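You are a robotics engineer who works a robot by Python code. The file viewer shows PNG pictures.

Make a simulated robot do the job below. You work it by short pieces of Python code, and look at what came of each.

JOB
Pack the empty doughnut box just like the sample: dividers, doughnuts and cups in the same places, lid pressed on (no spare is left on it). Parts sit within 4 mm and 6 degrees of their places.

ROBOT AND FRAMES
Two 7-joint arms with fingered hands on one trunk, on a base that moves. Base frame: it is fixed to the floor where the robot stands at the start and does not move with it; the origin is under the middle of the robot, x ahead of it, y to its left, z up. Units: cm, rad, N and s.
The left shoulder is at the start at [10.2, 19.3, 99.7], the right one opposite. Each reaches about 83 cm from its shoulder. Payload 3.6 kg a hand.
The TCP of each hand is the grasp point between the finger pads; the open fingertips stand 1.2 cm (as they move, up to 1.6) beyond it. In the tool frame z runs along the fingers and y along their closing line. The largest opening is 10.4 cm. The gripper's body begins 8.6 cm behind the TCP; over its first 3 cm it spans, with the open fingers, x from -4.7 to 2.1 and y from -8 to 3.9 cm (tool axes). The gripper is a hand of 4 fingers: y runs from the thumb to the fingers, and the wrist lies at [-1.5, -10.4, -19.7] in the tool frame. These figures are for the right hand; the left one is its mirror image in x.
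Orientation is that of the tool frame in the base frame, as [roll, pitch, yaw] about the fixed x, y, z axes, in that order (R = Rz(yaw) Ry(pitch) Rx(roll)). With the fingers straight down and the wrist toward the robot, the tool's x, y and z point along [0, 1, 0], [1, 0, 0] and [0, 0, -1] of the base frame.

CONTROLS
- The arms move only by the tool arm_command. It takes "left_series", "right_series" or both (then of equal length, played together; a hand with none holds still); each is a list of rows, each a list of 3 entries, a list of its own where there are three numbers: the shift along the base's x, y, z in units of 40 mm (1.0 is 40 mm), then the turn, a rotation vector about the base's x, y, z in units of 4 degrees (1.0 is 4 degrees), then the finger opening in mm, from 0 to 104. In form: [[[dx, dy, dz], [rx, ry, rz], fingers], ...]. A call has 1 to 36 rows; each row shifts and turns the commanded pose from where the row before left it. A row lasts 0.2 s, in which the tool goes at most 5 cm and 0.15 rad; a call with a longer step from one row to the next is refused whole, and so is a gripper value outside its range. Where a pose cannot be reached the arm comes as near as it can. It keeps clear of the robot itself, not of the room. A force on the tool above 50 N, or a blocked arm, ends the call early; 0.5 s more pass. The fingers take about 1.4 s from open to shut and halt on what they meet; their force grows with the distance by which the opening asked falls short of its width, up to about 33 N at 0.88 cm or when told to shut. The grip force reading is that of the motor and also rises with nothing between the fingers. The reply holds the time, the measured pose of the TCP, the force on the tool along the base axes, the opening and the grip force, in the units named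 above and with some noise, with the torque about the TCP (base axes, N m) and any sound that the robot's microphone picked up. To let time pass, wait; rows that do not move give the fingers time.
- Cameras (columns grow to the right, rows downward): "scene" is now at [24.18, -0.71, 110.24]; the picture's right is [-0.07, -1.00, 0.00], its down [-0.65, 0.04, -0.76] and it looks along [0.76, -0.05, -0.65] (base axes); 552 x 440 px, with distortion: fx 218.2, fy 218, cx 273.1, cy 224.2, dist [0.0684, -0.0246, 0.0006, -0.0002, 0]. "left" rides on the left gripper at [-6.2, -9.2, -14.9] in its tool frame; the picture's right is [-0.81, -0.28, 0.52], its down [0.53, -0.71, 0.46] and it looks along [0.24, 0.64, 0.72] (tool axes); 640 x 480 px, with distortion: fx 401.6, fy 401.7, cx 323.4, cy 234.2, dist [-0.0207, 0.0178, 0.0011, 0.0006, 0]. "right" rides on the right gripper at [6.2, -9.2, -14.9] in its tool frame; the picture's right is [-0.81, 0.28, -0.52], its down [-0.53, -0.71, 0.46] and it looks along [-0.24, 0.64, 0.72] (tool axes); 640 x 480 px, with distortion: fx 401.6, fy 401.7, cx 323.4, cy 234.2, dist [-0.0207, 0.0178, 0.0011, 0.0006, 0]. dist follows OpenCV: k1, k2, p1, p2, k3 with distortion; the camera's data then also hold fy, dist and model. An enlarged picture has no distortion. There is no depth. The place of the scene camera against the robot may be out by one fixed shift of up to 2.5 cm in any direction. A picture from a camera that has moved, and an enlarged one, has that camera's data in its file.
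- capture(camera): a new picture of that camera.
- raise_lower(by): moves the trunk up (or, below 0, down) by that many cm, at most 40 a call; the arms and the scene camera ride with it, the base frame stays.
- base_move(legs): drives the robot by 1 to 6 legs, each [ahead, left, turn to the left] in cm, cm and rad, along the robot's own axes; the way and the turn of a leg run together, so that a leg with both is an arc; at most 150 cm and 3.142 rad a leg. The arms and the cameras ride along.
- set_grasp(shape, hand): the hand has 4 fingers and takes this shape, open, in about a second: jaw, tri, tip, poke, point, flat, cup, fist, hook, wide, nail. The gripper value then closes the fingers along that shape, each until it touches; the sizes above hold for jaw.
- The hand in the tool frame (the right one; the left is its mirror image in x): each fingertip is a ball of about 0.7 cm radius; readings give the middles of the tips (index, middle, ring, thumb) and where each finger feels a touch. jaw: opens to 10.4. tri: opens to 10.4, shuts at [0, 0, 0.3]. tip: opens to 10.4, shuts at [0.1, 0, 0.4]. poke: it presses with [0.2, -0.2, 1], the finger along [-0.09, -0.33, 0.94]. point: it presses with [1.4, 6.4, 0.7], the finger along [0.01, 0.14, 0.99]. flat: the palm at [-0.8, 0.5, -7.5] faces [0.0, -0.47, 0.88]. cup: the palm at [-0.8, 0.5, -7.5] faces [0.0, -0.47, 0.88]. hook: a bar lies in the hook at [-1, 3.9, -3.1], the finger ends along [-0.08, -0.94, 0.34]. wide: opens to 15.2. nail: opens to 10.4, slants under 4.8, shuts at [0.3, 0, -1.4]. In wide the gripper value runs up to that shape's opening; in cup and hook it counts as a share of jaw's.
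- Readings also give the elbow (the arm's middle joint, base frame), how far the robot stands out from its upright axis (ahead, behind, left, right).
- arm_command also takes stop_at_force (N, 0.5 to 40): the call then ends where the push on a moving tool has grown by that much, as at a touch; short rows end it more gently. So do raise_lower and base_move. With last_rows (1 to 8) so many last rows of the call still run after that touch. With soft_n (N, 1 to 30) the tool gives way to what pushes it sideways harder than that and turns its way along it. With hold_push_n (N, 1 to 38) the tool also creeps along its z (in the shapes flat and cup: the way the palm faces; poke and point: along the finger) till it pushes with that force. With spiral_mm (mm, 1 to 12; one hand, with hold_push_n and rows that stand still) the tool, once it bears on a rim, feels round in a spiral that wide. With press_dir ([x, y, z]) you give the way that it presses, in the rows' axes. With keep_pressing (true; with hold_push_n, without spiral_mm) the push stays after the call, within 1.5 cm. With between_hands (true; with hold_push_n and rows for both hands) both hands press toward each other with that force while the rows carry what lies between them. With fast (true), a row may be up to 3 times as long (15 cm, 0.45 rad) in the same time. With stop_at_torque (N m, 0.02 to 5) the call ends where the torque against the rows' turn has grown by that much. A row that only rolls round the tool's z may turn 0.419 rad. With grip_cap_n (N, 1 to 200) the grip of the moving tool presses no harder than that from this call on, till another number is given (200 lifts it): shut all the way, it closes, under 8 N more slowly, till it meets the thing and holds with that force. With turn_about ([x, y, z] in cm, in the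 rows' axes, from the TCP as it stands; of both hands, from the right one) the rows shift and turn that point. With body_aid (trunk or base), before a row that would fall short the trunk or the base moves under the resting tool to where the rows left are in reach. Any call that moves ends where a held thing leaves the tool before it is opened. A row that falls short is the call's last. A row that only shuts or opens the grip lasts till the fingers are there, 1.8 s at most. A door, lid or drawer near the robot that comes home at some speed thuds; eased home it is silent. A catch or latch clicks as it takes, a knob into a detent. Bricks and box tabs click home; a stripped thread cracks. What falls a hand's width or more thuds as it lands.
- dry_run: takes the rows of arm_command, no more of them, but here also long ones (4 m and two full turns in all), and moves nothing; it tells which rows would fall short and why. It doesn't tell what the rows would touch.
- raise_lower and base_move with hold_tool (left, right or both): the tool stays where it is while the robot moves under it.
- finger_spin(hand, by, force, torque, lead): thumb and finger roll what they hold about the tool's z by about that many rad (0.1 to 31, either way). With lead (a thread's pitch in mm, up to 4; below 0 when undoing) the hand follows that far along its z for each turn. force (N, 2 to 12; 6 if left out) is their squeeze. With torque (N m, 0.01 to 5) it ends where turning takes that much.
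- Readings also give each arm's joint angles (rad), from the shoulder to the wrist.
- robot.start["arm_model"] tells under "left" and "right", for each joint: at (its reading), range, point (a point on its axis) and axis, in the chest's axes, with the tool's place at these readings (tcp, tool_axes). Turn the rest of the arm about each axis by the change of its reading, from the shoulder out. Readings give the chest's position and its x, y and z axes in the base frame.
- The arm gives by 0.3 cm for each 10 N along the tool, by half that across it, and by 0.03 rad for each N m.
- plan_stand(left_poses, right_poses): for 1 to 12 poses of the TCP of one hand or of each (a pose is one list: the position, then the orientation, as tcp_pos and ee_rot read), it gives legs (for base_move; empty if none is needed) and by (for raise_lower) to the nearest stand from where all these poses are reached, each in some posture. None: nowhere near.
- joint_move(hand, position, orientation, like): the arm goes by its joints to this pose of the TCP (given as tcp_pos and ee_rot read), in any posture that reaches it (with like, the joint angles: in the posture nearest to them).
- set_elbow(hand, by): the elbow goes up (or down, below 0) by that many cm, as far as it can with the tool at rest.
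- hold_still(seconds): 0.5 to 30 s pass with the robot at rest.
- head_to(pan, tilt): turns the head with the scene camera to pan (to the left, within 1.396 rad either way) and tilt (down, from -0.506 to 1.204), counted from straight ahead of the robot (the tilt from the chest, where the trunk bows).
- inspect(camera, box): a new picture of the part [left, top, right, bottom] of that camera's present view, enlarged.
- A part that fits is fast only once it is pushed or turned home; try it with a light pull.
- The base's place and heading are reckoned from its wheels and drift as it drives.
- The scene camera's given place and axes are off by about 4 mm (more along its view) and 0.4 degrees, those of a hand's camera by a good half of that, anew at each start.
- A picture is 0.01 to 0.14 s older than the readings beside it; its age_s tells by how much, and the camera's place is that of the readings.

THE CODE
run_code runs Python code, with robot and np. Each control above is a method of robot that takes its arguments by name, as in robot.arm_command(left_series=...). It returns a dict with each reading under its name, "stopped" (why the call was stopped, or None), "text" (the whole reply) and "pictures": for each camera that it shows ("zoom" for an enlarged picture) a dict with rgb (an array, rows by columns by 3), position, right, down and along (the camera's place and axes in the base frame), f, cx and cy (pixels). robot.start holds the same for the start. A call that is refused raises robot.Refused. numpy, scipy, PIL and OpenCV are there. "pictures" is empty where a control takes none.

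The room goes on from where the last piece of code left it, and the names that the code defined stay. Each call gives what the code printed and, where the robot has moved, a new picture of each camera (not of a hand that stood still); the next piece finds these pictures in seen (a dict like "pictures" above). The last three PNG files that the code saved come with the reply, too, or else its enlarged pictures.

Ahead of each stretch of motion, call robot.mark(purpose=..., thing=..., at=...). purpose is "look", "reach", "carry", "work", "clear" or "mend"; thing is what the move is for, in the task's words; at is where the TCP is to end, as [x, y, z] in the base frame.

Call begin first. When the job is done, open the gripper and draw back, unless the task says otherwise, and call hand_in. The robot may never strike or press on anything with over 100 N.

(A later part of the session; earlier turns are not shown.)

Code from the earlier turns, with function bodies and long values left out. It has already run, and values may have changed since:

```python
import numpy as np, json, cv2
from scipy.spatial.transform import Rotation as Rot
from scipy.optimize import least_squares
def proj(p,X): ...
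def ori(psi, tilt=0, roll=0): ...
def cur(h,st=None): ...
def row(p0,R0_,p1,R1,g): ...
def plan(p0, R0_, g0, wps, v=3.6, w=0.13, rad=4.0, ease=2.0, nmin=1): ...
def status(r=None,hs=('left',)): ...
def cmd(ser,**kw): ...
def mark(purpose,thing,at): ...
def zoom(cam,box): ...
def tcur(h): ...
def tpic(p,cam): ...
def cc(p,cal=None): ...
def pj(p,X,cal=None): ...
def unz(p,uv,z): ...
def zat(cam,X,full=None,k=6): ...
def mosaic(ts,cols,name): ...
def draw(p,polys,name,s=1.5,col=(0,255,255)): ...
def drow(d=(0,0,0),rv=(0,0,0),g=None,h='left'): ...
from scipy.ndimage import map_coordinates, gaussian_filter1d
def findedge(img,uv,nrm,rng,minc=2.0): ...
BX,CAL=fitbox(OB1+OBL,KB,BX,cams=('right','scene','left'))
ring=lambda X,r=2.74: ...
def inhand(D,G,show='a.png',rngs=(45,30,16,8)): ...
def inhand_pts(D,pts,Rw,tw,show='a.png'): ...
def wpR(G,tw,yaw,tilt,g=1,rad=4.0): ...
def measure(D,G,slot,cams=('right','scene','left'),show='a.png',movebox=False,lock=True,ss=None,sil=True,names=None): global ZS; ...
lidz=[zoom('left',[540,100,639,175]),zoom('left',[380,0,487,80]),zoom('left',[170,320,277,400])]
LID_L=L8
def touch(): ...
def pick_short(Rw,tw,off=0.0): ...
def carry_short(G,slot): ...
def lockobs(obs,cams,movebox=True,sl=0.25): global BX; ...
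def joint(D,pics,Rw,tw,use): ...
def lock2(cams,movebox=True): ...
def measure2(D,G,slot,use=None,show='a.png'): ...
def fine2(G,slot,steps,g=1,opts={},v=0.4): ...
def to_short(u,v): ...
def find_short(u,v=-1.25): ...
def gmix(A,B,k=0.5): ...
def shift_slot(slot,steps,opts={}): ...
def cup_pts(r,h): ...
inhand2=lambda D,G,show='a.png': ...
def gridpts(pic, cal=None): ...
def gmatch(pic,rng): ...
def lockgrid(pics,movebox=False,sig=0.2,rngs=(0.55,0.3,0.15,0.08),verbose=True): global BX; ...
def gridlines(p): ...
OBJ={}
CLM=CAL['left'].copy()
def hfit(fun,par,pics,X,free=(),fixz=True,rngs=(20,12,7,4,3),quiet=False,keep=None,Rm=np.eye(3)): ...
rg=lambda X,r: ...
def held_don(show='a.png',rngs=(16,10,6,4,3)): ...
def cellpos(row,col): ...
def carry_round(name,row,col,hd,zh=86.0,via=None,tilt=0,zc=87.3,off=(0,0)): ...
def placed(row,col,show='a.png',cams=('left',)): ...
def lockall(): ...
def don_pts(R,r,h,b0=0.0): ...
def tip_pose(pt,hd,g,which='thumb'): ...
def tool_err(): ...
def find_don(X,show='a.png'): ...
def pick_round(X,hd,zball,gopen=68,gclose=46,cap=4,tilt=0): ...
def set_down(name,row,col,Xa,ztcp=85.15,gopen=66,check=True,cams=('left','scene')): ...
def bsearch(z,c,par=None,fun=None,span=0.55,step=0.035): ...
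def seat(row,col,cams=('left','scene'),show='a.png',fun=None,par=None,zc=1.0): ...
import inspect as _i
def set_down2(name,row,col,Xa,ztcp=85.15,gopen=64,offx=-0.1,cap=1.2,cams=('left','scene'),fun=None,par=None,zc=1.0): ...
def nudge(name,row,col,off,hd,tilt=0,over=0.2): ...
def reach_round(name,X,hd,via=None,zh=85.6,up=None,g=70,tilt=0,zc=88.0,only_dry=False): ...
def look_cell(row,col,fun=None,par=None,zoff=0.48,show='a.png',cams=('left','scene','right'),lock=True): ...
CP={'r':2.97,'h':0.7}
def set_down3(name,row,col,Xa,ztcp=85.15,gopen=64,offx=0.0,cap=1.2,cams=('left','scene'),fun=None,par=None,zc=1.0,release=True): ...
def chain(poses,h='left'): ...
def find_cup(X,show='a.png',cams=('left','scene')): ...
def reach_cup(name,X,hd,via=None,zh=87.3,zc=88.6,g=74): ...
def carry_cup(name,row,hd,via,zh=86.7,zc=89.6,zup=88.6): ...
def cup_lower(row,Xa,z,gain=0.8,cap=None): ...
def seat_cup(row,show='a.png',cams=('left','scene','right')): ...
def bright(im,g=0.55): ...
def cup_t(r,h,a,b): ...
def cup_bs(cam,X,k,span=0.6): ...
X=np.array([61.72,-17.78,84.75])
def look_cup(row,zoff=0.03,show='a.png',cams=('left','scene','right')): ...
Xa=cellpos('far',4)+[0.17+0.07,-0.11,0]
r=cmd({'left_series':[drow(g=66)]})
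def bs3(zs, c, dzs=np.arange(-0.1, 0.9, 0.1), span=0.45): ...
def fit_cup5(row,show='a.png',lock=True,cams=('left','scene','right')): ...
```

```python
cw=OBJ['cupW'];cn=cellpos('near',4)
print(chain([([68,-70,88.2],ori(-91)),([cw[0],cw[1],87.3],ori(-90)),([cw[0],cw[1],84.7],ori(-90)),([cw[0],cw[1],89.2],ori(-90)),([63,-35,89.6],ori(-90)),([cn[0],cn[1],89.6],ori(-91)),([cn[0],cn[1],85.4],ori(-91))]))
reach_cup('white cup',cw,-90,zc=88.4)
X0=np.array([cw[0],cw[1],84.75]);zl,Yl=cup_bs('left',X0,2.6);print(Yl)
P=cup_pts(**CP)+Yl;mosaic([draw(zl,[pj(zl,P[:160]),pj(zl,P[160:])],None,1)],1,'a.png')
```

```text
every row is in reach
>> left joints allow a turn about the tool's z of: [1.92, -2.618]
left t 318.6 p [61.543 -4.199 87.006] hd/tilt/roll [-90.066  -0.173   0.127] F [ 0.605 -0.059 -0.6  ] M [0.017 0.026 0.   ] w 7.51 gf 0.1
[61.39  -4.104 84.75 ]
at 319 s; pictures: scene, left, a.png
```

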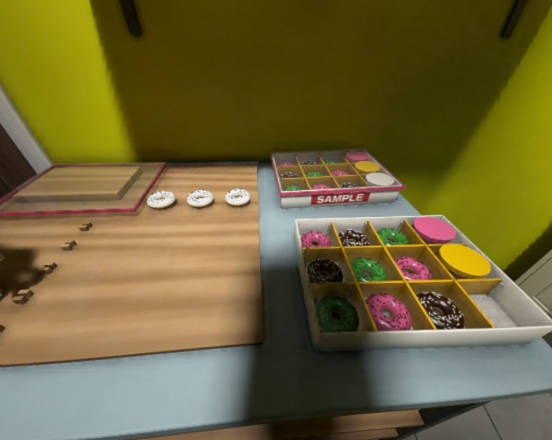

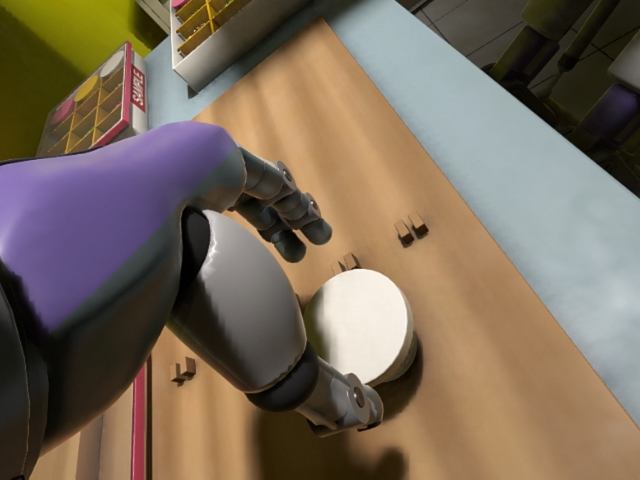

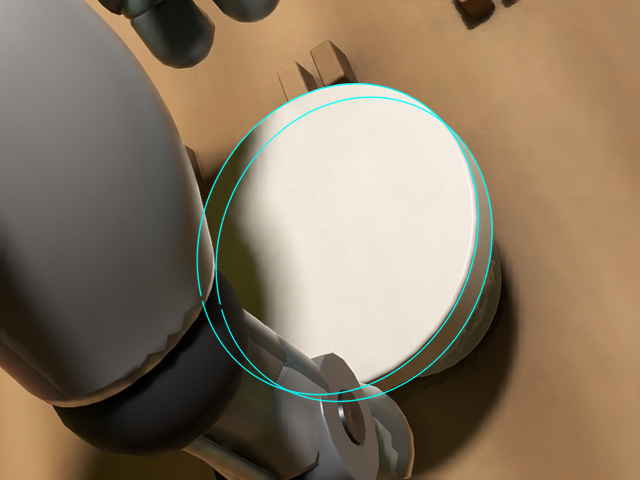

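```python
LIDS=[zoom('scene',[0,130,180,265]),zoom('scene',[60,140,190,238]),zoom('scene',[0,150,92,219])]
SAMP=[zoom('scene',[262,125,412,238]),zoom('scene',[325,140,417,209]),zoom('scene',[262,145,354,214])]
X=np.array([61.42,-4.1,84.75])
pick_round(X,-90,84.36,gopen=72,gclose=48,cap=5)
carry_cup('white cup','near',-91.3,[([63,-35,89.7],ori(-90))],zh=86.7,zc=89.6,zup=89.2)
Ys=look_cup('near',zoff=0.1)
```

```text
>> left joints allow a turn about the tool's z of: [1.92, -2.793]
left t 320.0 p [61.595 -3.861 85.058] hd/tilt/roll [-89.631  -0.201  -0.467] F [ 0.167 -0.148 -0.1  ] M [-0.002  0.032 -0.03 ] w 7.34 gf 0.1
>> left joints allow a turn about the tool's z of: [1.92, -2.793]
left t 321.3 p [61.616 -3.865 85.033] hd/tilt/roll [-89.618  -0.191  -0.432] F [ 0.599 -0.471  0.7  ] M [-0.01   0.003  0.03 ] w 5.23 gf 5.3
[[-0.85, 3.23, 0.4], [0.88, 3.23, 0.46], [2.54, -0.69, -6.11], [-0.05, -3.54, 0.3]] [[-0.77, 2.68, 0.37], [0.7, 2.68, 0.4], None, [-0.02, -3.1, 0.34]]
>> left joints allow a turn about the tool's z of: [0.698, -1.047]
left t 328.0 p [ 55.1   -70.26   86.502] hd/tilt/roll [-91.041   0.129   0.284] F [ 0.393  0.309 -0.6  ] M [-0.012 -0.007  0.02 ] w 5.22 gf 5.3
[[-0.85, 3.23, 0.4], [0.88, 3.23, 0.46], [2.52, -0.48, -6.34], [-0.14, -3.5, 0.3]] [[-0.85, 2.68, 0.37], [0.7, 2.71, 0.34], None, [-0.09, -3.0, 0.32]]
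grid right n 356 in<0.04 0.96 box moved [0.001 0.    0.018]
grid scene n 428 in<0.04 0.99 cal [-0.011 -0.003  0.264 -0.272 -0.07   0.564]
grid left n 29 in<0.04 1.00 cal [ 0.108  0.16   0.109 -0.237 -0.151  0.198]
left [-0.164  0.016] in tool [-0.154 -0.187  0.099]
scene [-0.224  0.136] in tool [-0.216 -0.306  0.098]
right [-0.244 -0.024] in tool [-0.233 -0.145  0.098]
tool [-0.014 -0.174] 86.50156853167607
at 328 s; pictures: scene, left, a.png
```

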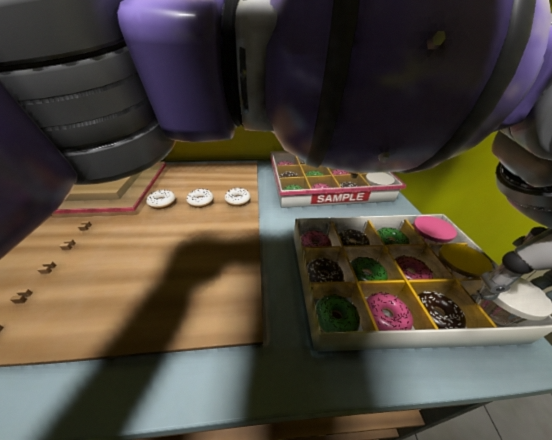

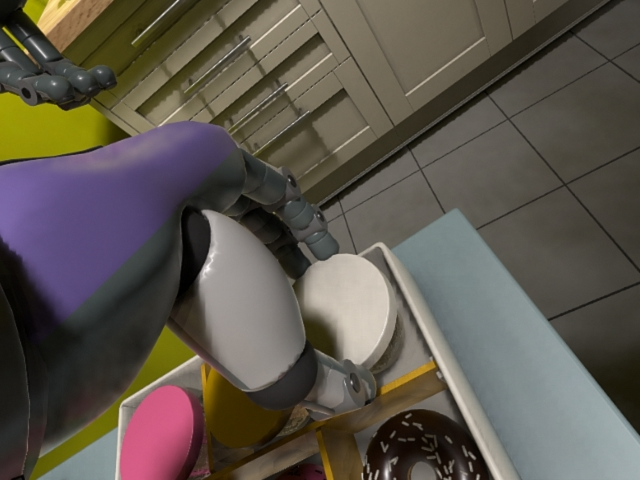

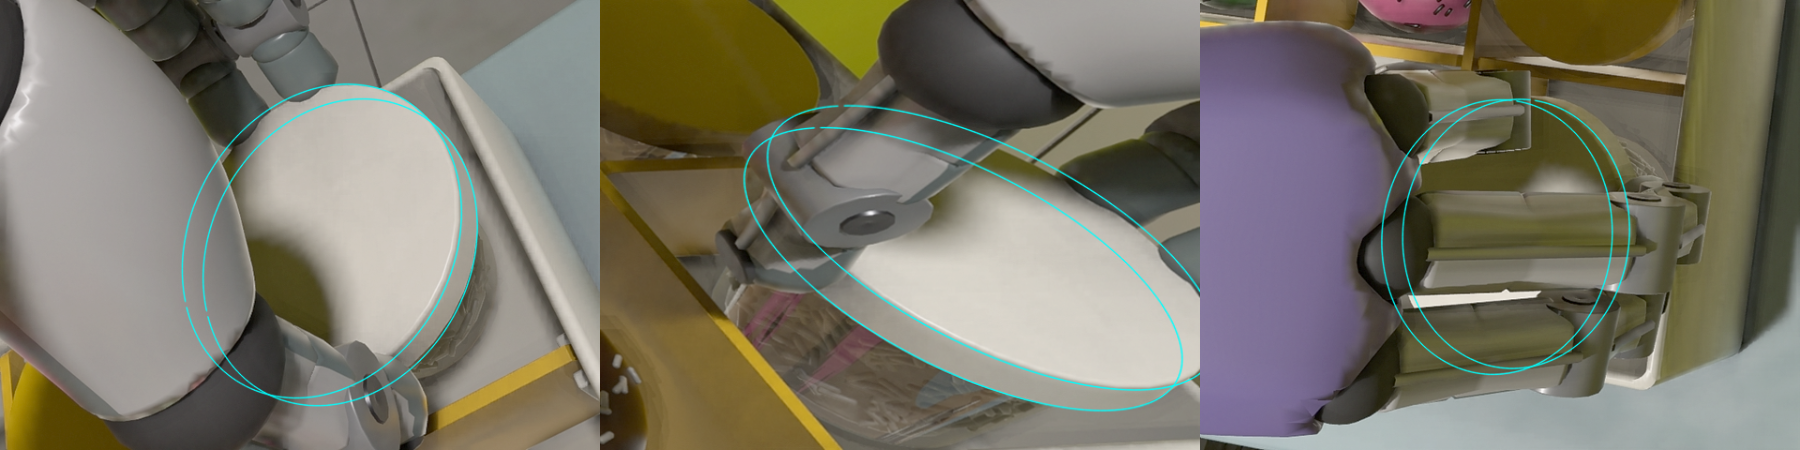

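```python
Xa=cellpos('near',4)+[0.04,-0.04,0]
cup_lower('near',Xa,85.92,gain=0.8)
cup_lower('near',cellpos('near',4),85.75,gain=0,cap=1.4)
Ys=look_cup('near',zoff=0.28)
```

```text
>> left joints allow a turn about the tool's z of: [0.698, -1.047]
left t 328.9 p [ 54.936 -70.187  85.934] hd/tilt/roll [-91.073   0.156   0.264] F [ 0.212 -0.367  0.1  ] M [ 0.002 -0.032 -0.02 ] w 5.22 gf 5.1
[[-0.88, 2.71, 0.36], [0.63, 2.8, 0.43], None, [-0.13, -3.02, 0.3]] [-0.06, 0.18, 0.11]
>> left joints allow a turn about the tool's z of: [0.698, -1.047]
left t 329.8 p [ 55.033 -70.246  85.669] hd/tilt/roll [-91.085   0.044   0.296] F [-0.328  0.709  0.   ] M [-0.029  0.008 -0.03 ] w 5.42 gf 1.1
[[-0.71, 2.68, 0.44], [0.77, 2.67, 0.39], None, [0.01, -3.2, 0.3]] [-0.06, 0.18, 0.11]
grid right n 350 in<0.04 0.95 box moved [-0.005  0.004  0.   ]
grid scene n 407 in<0.04 0.99 cal [-0.014  0.004  0.258 -0.276 -0.067  0.567]
grid left n 24 in<0.04 1.00 cal [ 0.03   0.175  0.098 -0.233 -0.128  0.18 ]
left [-0.085 -0.055] in tool [-0.013 -0.109  0.28 ]
scene [-0.105 -0.115] in tool [-0.032 -0.049  0.28 ]
right [-0.405  0.085] in tool [-0.335 -0.243  0.278]
tool [-0.075 -0.164] 85.66915033098121
at 330 s; pictures: scene, left, a.png
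```

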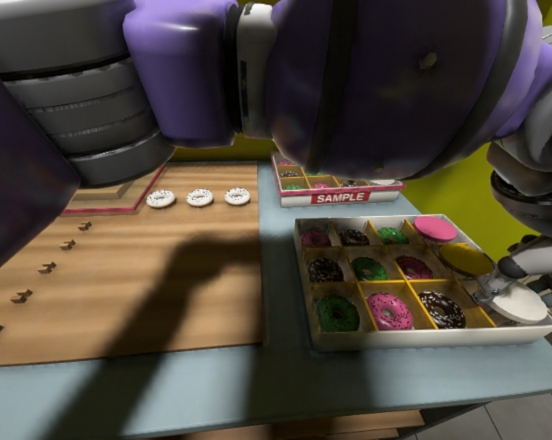

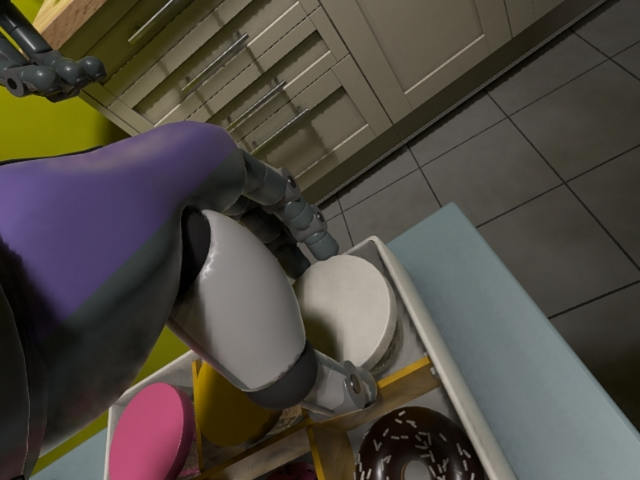

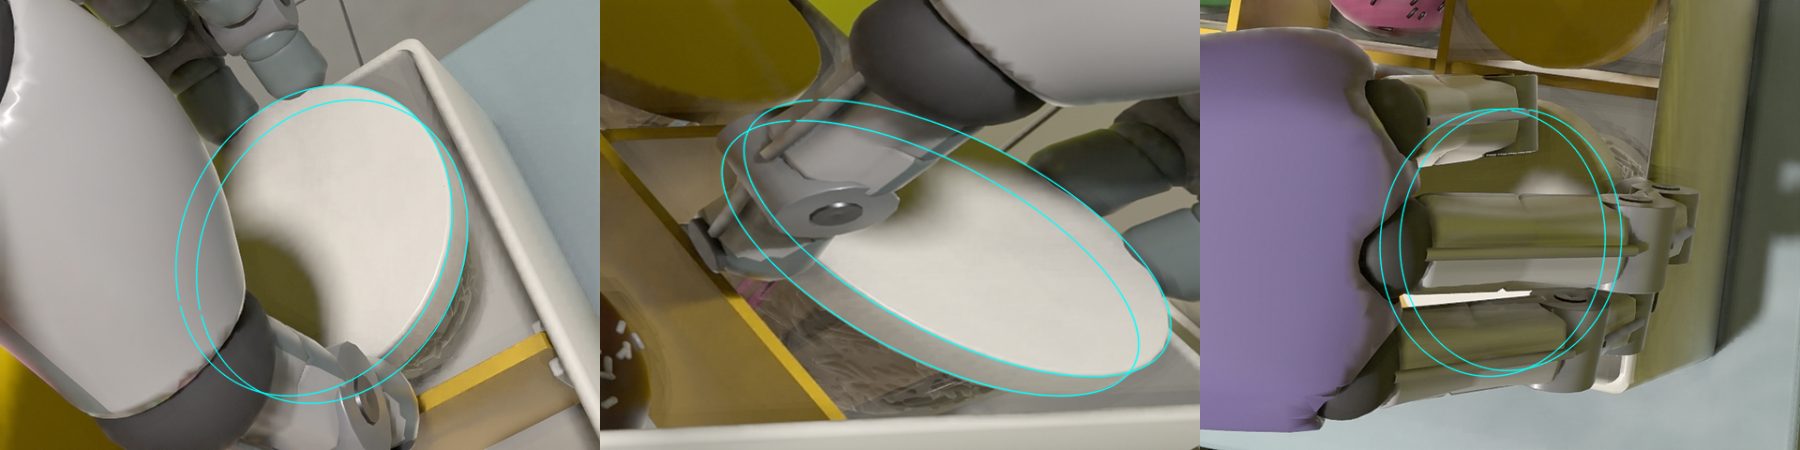

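```python
mark('clear','white cup',tcur('left')[0])
r=cmd({'left_series':[drow(g=66)]});status(r);print(touch())
fit_cup5('near',cams=('left','scene'))
```

```text
>> left joints allow a turn about the tool's z of: [0.698, -1.047]
left t 331.0 p [ 55.035 -70.249  85.692] hd/tilt/roll [-91.086   0.055   0.303] F [ 0.676 -0.181  0.3  ] M [-0.024 -0.014 -0.02 ] w 6.77 gf 0.0
None
grid right n 354 in<0.04 0.93 box moved [-0.006 -0.    -0.005]
grid scene n 419 in<0.04 0.99 cal [-0.007  0.012  0.247 -0.278 -0.069  0.572]
grid left n 23 in<0.04 1.00 cal [ 0.034  0.17   0.101 -0.233 -0.129  0.184]
search [-0.135 -0.203  0.   ] 0.022499999999993747
[ 54.953 -70.265  84.359] {'r': 2.97, 'h': 0.7, 'a': -0.443, 'b': 0.042} n 134 in<1.5 0.94
  -> [-0.149 -0.183  0.029]
at 331 s; pictures: scene, left, a.png
```

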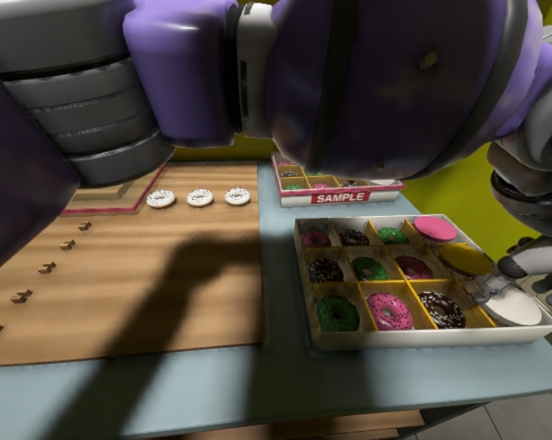

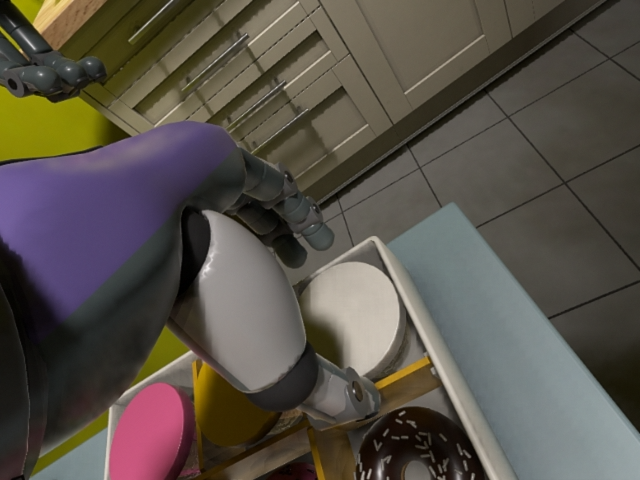

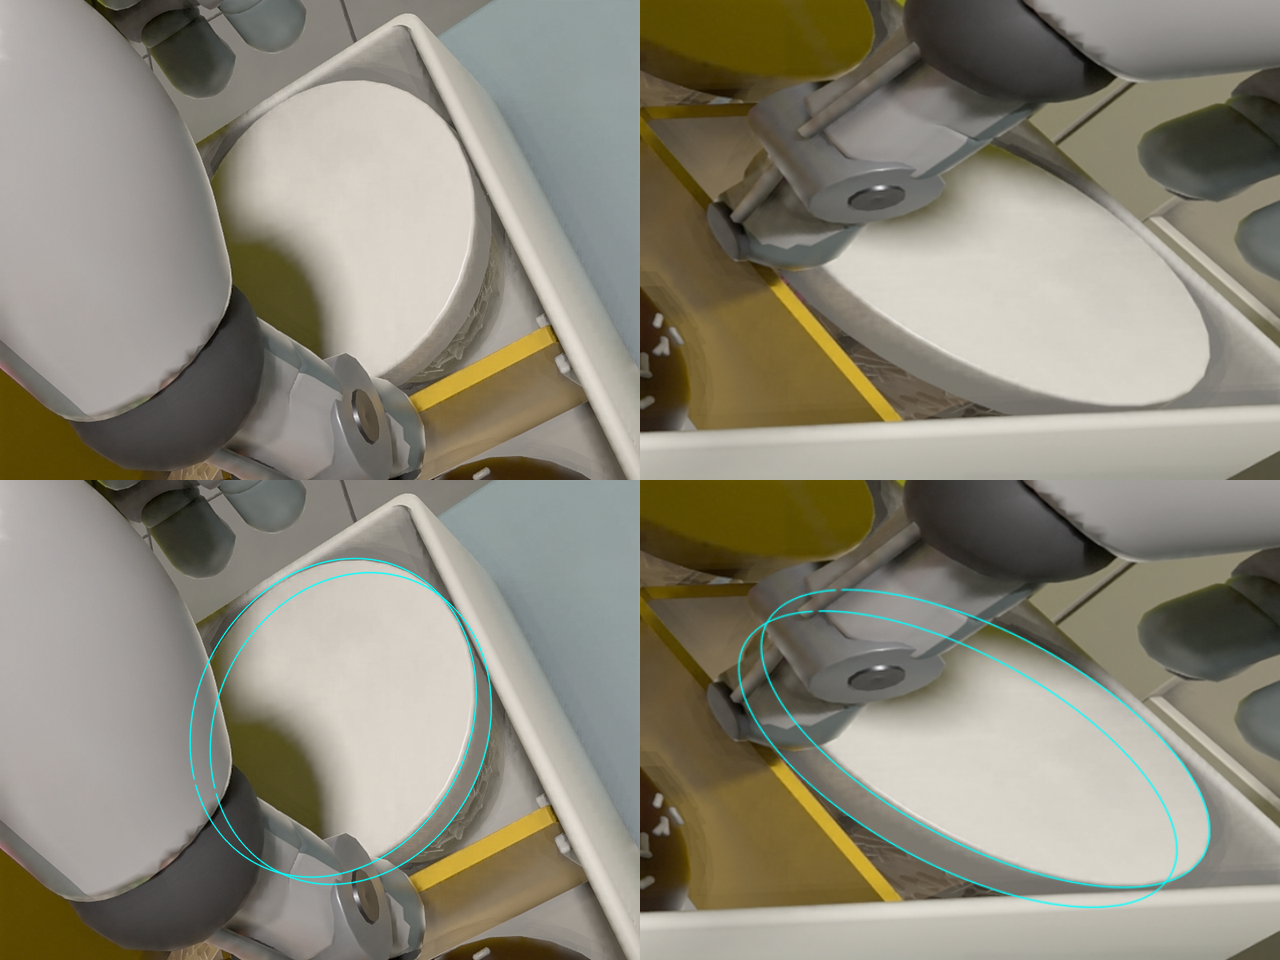

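```python
mosaic([cv2.resize(bright(z['rgb'],0.75),(900,675)) for z in (LIDS[0],LIDS[1],SAMP[0],SAMP[1])],2,'a.png')
print(type(lidz),type(LID_L))
L_=(lidz if isinstance(lidz,list) else [lidz])+(LID_L if isinstance(LID_L,list) else [LID_L])
print([(z['cam'],z['position'],z['rgb'].shape) for z in L_])
mosaic([cv2.resize(bright(z['rgb'],0.75),(640,480)) for z in L_],3,'b.png')
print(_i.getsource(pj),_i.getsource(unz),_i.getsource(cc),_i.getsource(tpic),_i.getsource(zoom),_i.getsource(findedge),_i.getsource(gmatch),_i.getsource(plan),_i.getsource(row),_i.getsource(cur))
```

```text
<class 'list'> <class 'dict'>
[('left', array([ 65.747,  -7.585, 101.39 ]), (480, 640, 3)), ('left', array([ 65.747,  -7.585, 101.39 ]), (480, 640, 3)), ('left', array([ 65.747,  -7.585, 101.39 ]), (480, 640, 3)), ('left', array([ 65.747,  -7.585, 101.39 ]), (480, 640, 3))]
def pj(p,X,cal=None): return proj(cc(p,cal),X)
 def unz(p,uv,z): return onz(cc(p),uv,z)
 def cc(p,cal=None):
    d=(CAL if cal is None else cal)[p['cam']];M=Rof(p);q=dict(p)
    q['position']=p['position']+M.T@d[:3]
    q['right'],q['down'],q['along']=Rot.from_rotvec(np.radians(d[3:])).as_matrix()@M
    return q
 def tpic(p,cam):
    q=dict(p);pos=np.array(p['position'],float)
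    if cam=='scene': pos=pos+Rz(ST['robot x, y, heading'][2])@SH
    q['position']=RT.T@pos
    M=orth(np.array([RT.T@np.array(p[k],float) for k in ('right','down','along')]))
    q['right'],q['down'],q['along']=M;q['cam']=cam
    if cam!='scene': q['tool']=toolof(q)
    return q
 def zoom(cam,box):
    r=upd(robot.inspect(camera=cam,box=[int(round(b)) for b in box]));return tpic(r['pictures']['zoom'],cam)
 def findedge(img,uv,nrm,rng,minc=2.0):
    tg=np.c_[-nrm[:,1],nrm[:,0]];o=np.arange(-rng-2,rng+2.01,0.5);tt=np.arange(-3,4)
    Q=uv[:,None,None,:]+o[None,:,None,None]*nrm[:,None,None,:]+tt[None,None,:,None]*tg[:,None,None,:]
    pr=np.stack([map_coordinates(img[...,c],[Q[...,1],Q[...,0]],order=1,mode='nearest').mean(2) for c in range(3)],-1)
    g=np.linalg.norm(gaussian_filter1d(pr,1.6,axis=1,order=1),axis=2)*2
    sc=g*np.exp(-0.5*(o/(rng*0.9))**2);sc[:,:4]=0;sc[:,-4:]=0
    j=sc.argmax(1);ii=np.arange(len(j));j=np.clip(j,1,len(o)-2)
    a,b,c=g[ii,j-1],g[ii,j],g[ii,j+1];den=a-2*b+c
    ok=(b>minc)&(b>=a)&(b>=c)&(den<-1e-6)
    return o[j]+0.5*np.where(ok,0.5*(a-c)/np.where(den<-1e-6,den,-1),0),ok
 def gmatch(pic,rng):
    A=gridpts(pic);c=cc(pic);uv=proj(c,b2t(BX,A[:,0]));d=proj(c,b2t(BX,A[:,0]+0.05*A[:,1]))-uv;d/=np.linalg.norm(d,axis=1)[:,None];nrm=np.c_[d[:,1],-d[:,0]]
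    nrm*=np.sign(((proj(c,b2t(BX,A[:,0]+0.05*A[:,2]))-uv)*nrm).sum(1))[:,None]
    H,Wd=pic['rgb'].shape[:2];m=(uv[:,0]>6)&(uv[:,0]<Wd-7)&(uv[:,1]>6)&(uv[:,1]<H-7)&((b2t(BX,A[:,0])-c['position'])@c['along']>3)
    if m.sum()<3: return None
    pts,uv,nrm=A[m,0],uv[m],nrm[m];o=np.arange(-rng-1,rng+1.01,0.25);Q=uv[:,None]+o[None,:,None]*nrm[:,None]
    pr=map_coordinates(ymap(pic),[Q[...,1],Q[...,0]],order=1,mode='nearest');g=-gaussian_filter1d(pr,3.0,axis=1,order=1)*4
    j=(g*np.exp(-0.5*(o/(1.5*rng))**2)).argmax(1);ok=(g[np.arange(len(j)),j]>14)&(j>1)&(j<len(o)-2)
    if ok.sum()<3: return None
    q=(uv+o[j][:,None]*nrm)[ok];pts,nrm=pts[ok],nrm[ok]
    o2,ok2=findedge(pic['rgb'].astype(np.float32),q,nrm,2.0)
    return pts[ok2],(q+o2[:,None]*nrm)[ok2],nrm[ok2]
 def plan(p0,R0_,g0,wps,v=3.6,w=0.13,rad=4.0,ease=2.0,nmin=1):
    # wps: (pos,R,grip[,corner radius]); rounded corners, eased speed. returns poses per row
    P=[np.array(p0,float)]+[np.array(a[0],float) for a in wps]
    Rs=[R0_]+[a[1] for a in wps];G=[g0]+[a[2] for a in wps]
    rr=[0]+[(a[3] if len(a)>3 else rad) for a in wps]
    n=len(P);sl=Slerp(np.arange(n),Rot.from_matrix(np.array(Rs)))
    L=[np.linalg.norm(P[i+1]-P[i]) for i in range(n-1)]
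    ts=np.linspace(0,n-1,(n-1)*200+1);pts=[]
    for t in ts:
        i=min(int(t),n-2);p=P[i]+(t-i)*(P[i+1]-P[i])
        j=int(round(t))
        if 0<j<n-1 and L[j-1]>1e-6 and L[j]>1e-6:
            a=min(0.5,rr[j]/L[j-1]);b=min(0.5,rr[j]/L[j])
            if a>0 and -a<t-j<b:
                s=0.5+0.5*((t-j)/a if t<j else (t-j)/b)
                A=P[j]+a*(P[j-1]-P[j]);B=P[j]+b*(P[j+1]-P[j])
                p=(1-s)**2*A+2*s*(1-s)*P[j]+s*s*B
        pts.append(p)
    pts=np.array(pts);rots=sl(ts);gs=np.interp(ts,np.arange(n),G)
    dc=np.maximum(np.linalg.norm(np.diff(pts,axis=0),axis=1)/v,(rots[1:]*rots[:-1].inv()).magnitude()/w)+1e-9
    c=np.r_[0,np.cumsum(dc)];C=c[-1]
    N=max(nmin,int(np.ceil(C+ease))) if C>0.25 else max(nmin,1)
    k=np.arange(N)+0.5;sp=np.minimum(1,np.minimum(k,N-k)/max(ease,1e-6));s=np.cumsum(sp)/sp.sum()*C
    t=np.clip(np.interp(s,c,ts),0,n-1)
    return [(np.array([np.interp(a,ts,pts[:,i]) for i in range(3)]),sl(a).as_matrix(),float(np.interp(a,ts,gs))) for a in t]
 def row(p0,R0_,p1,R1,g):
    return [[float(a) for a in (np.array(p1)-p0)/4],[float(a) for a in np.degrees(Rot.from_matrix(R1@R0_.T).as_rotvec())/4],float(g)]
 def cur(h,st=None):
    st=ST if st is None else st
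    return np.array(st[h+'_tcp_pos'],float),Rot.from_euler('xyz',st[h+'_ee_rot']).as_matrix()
at 331 s; pictures: a.png, b.png
```

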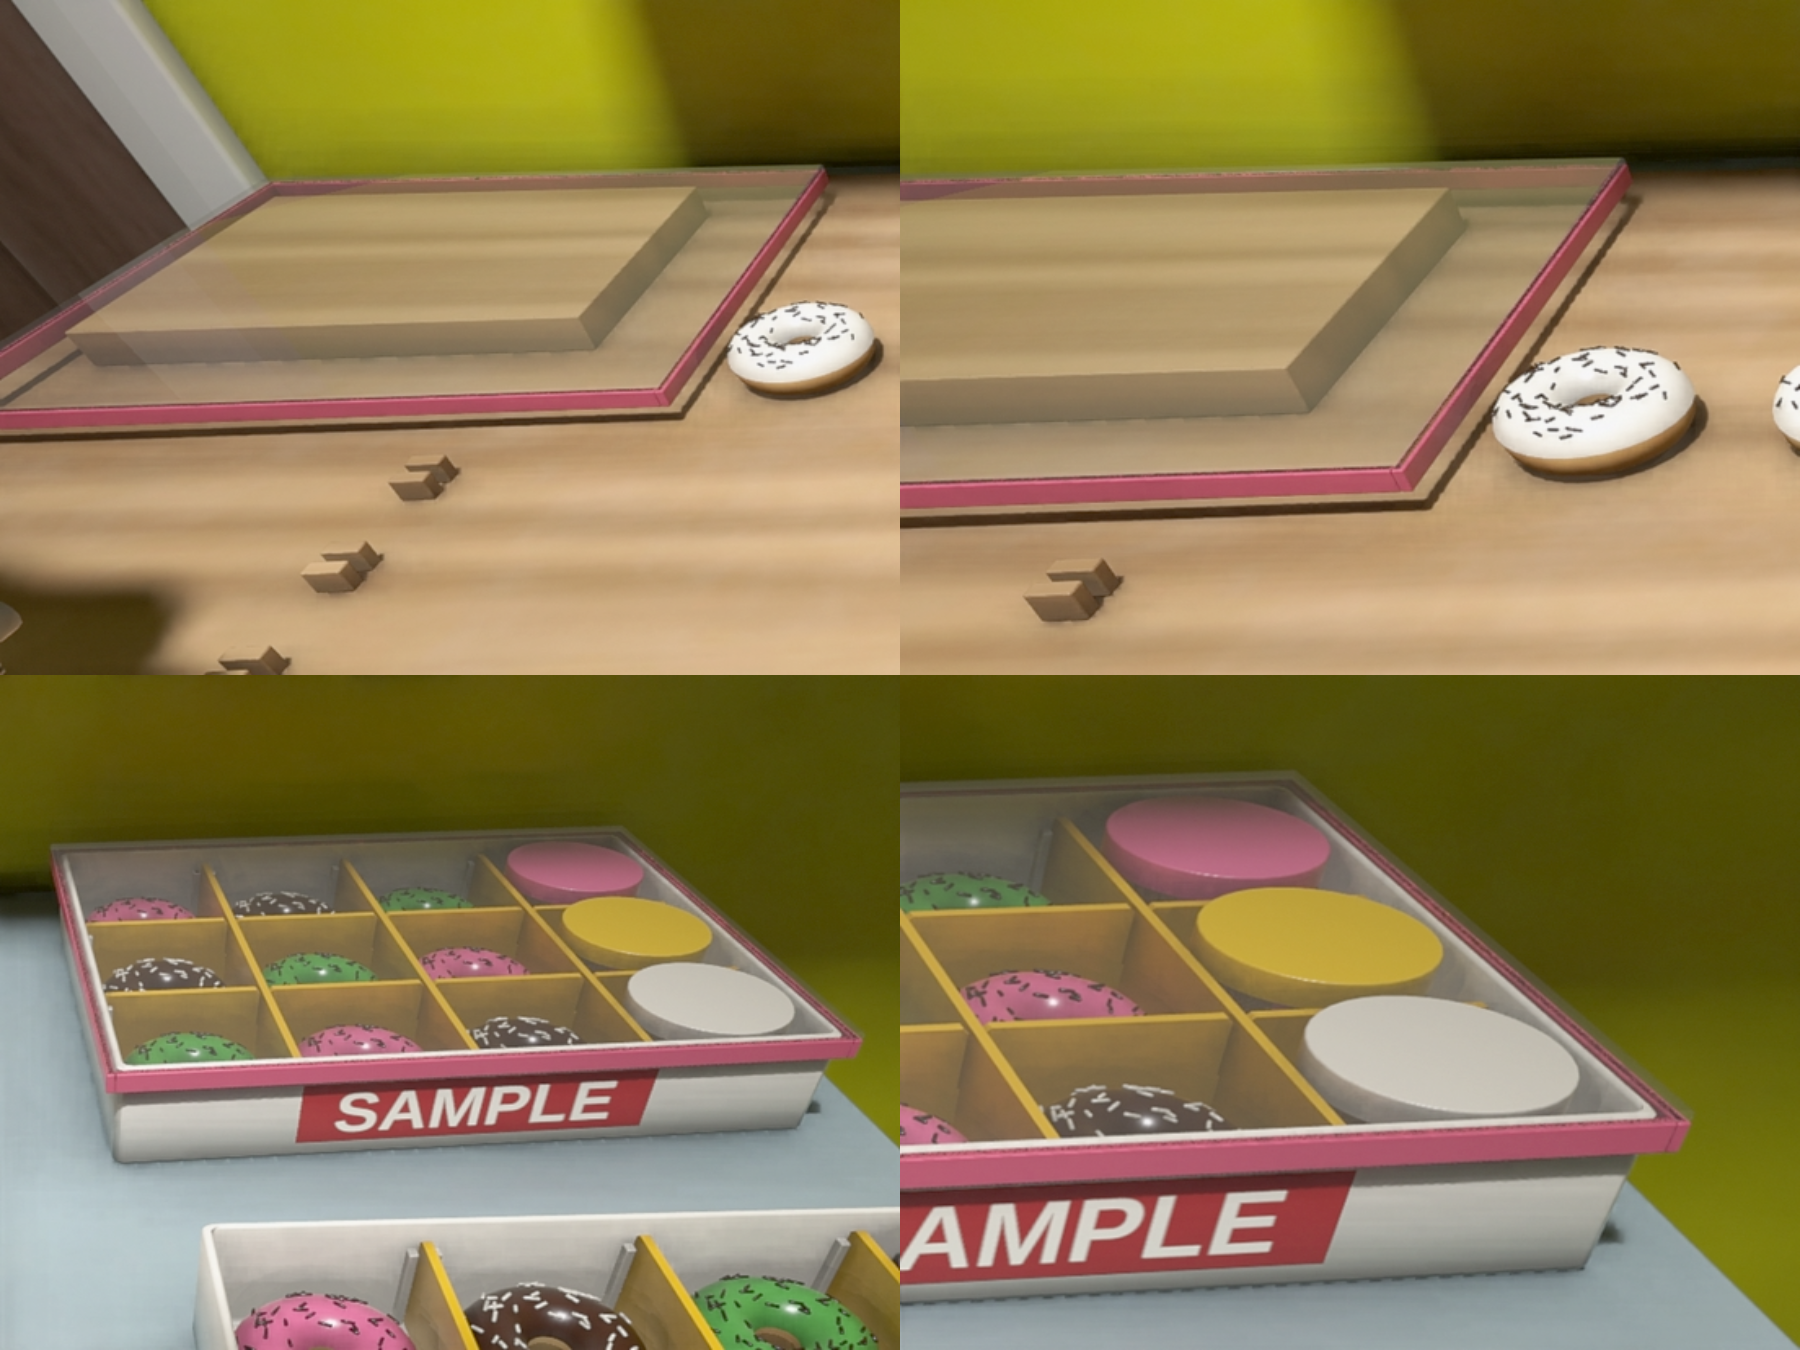

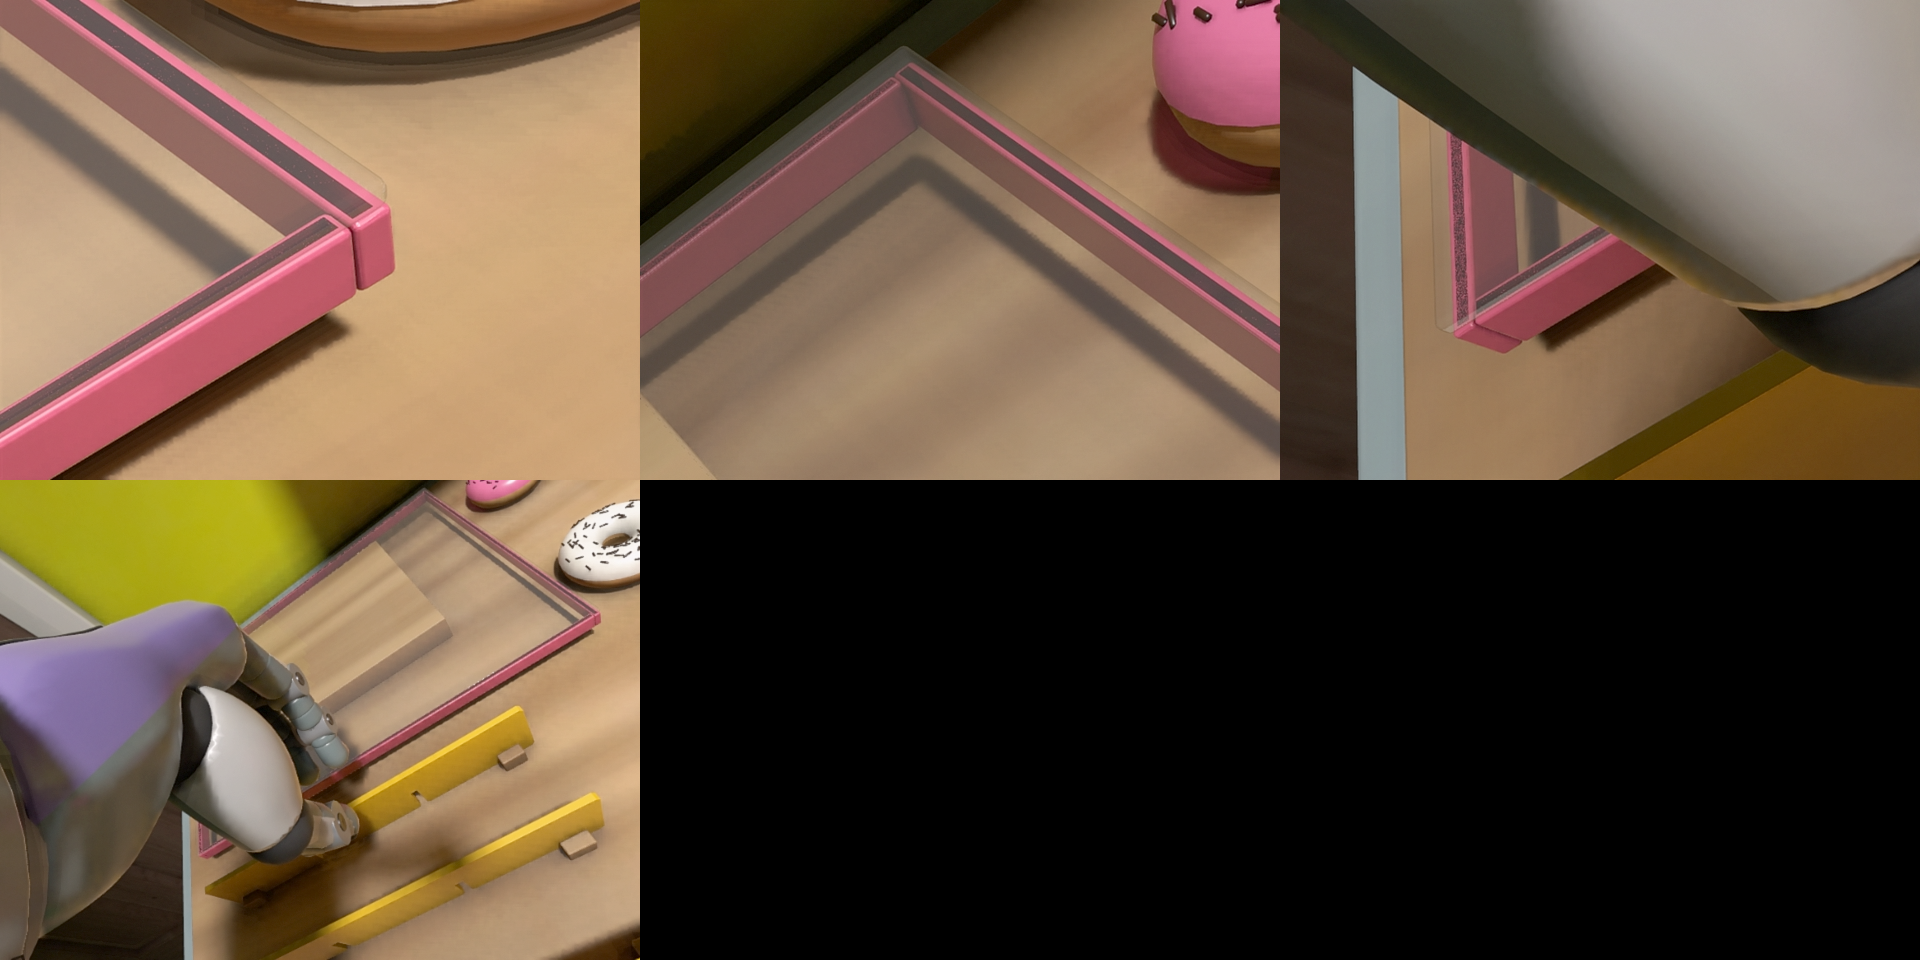

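```python
def lidR(Ld): return Rot.from_euler('z',np.radians(Ld['yaw'])).as_matrix()@Rot.from_rotvec(np.radians([Ld.get('a',0),Ld.get('b',0),0])).as_matrix()
def l2t(Ld,P): return np.atleast_2d(P)@lidR(Ld).T+[Ld['u'],Ld['v'],Ld['z']]
# unit coords: (su,sv,sz) with su,sv in [-1,1], sz 0 (skirt top) or -1 (skirt bottom)
def lunit(Ld,Q): return l2t(Ld,np.atleast_2d(Q)*[Ld['W']/2,Ld['L']/2,Ld['h']])
def lid_edges(Ld,pic,n=60):
    cam=cc(pic)['position'];cl=lidR(Ld).T@(cam-[Ld['u'],Ld['v'],Ld['z']]);out=[];t=np.linspace(-0.97,0.97,n)
    for ax in (0,1):
        for s in (1,-1):
            vis=s*cl[ax]>(Ld['W'],Ld['L'])[ax]/2
            Q=np.zeros((n,3));Q[:,ax]=s;Q[:,1-ax]=t;Q[:,2]=-1 if vis else 0
            T=np.zeros(3);T[1-ax]=0.002;N=np.zeros(3);N[ax]=s*0.002;out.append((Q,T,N,(ax,s,vis)))
    return out
def pinkmap(pic):
    im=pic['rgb'].astype(np.float32)+10;return cv2.GaussianBlur(np.log(im[...,0]*im[...,2]/im[...,1]**2),(0,0),0.8)
def lid_match(Ld,pic,rng_cm,thr=0.05):
    pm=pinkmap(pic);H,Wd=pm.shape;c=cc(pic);R_=[]
    for Q,T,N,tag in lid_edges(Ld,pic):
        X=lunit(Ld,Q);dep=(X-c['position'])@c['along'];uv=proj(c,X);d=proj(c,lunit(Ld,Q+T))-uv;d/=np.linalg.norm(d,axis=1)[:,None];nr=np.c_[d[:,1],-d[:,0]]
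        nr*=np.sign(((proj(c,lunit(Ld,Q+N))-uv)*nr).sum(1))[:,None]
        m=(uv[:,0]>6)&(uv[:,0]<Wd-7)&(uv[:,1]>6)&(uv[:,1]<H-7)&(dep>3)
        for i in np.where(m)[0]:
            rg_=max(2.5,rng_cm*pic['f']/dep[i]);o=np.arange(-rg_-2,rg_+2.01,0.25);P=uv[i]+o[:,None]*nr[i]
            pr=np.mean([map_coordinates(pm,[P[:,1]+k*d[i,1],P[:,0]+k*d[i,0]],order=1,mode='nearest') for k in (-2,0,2)],0)
            g=-gaussian_filter1d(pr,4.0,order=1)*4;j=(g*np.exp(-0.5*(o/(1.2*rg_))**2)).argmax()
            if g[j]>thr and 4<j<len(o)-5: R_.append((Q[i],uv[i]+o[j]*nr[i],nr[i],dep[i]/pic['f']))
    return [np.array(a) for a in zip(*R_)] if R_ else None
def lid_fit(Ld,pics,free,rngs=(0.8,0.4,0.2,0.1),prior={},verbose=True):
    Ld=dict(Ld);L0=dict(Ld)
    for rg_ in rngs:
        Ms=[(p,lid_match(Ld,p,rg_)) for p in pics];Ms=[a for a in Ms if a[1] is not None]
        def f(x,raw=False):
            D=dict(Ld);D.update(zip(free,x));e=np.concatenate([((np.atleast_2d(pj(p,lunit(D,m[0])))-m[1])*m[2]).sum(1)*m[3] for p,m in Ms])
            if raw: return e
            s_=rg_/4;return np.r_[np.sign(e)*np.sqrt(np.log1p((e/s_)**2))*s_/0.1,[(D[k]-L0[k])/prior.get(k,3) for k in free]]
        x=least_squares(f,[Ld.get(k,0) for k in free]).x;Ld.update(zip(free,x))
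    e=f(x,True)
    if verbose: print({k:round(float(v),3) for k,v in Ld.items()},'n',[len(m[0]) for p,m in Ms],'in<.04 %.2f'%np.mean(abs(e)<0.04))
    return Ld
def lid_lines(Ld,p):
    L=[];t=np.linspace(-1,1,25)
    for z in (0,-1):
        for ax in (0,1):
            for s in (1,-1):
                Q=np.zeros((25,3));Q[:,ax]=s;Q[:,1-ax]=t;Q[:,2]=z;X=lunit(Ld,Q);c=cc(p);m=(X-c['position'])@c['along']>3
                if m.sum()>1: L.append(pj(p,X[m]))
    return L
def lid_show(Ld,pics,name,cols=3,sz=(640,480),extra=None):
    mosaic([cv2.resize(draw(dict(p,rgb=bright(p['rgb'],0.75)),lid_lines(Ld,p)+(extra(p) if extra else []),None,1),sz) for p in pics],cols,name)
LD0=dict(u=89.6,v=-3.4,z=82.9,yaw=0.,W=20.8,L=27.3,h=0.75,a=0.,b=0.)
calL=CAL['left'].copy();CAL['left']=CLM.copy()
LA=lid_fit(LD0,lidz+[LID_L],('u','v','yaw','W','L'),rngs=(1.0,0.6,0.3,0.15))
LA=lid_fit(LA,lidz+[LID_L],('u','v','yaw','W','L','h'),rngs=(0.2,0.1))
lid_show(LA,lidz+[LID_L],'a.png',2)
LB=lid_fit(LA,LIDS,('u','v','yaw'),rngs=(1.0,0.6,0.3,0.15))
lid_show(LB,LIDS,'b.png',3)
CAL['left']=calL
```

```text
{'u': 89.84, 'v': -3.302, 'z': 82.9, 'yaw': -0.027, 'W': 21.053, 'L': 26.888, 'h': 0.75, 'a': 0.0, 'b': 0.0} n [16, 38, 12, 160] in<.04 0.81
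{'u': 89.824, 'v': -3.302, 'z': 82.9, 'yaw': -0.019, 'W': 21.033, 'L': 26.885, 'h': 0.741, 'a': 0.0, 'b': 0.0} n [16, 37, 12, 160] in<.04 0.82
{'u': 89.281, 'v': -3.859, 'z': 82.9, 'yaw': 0.04, 'W': 21.033, 'L': 26.885, 'h': 0.741, 'a': 0.0, 'b': 0.0} n [215, 146, 86] in<.04 0.59
at 331 s; pictures: a.png, b.png
```

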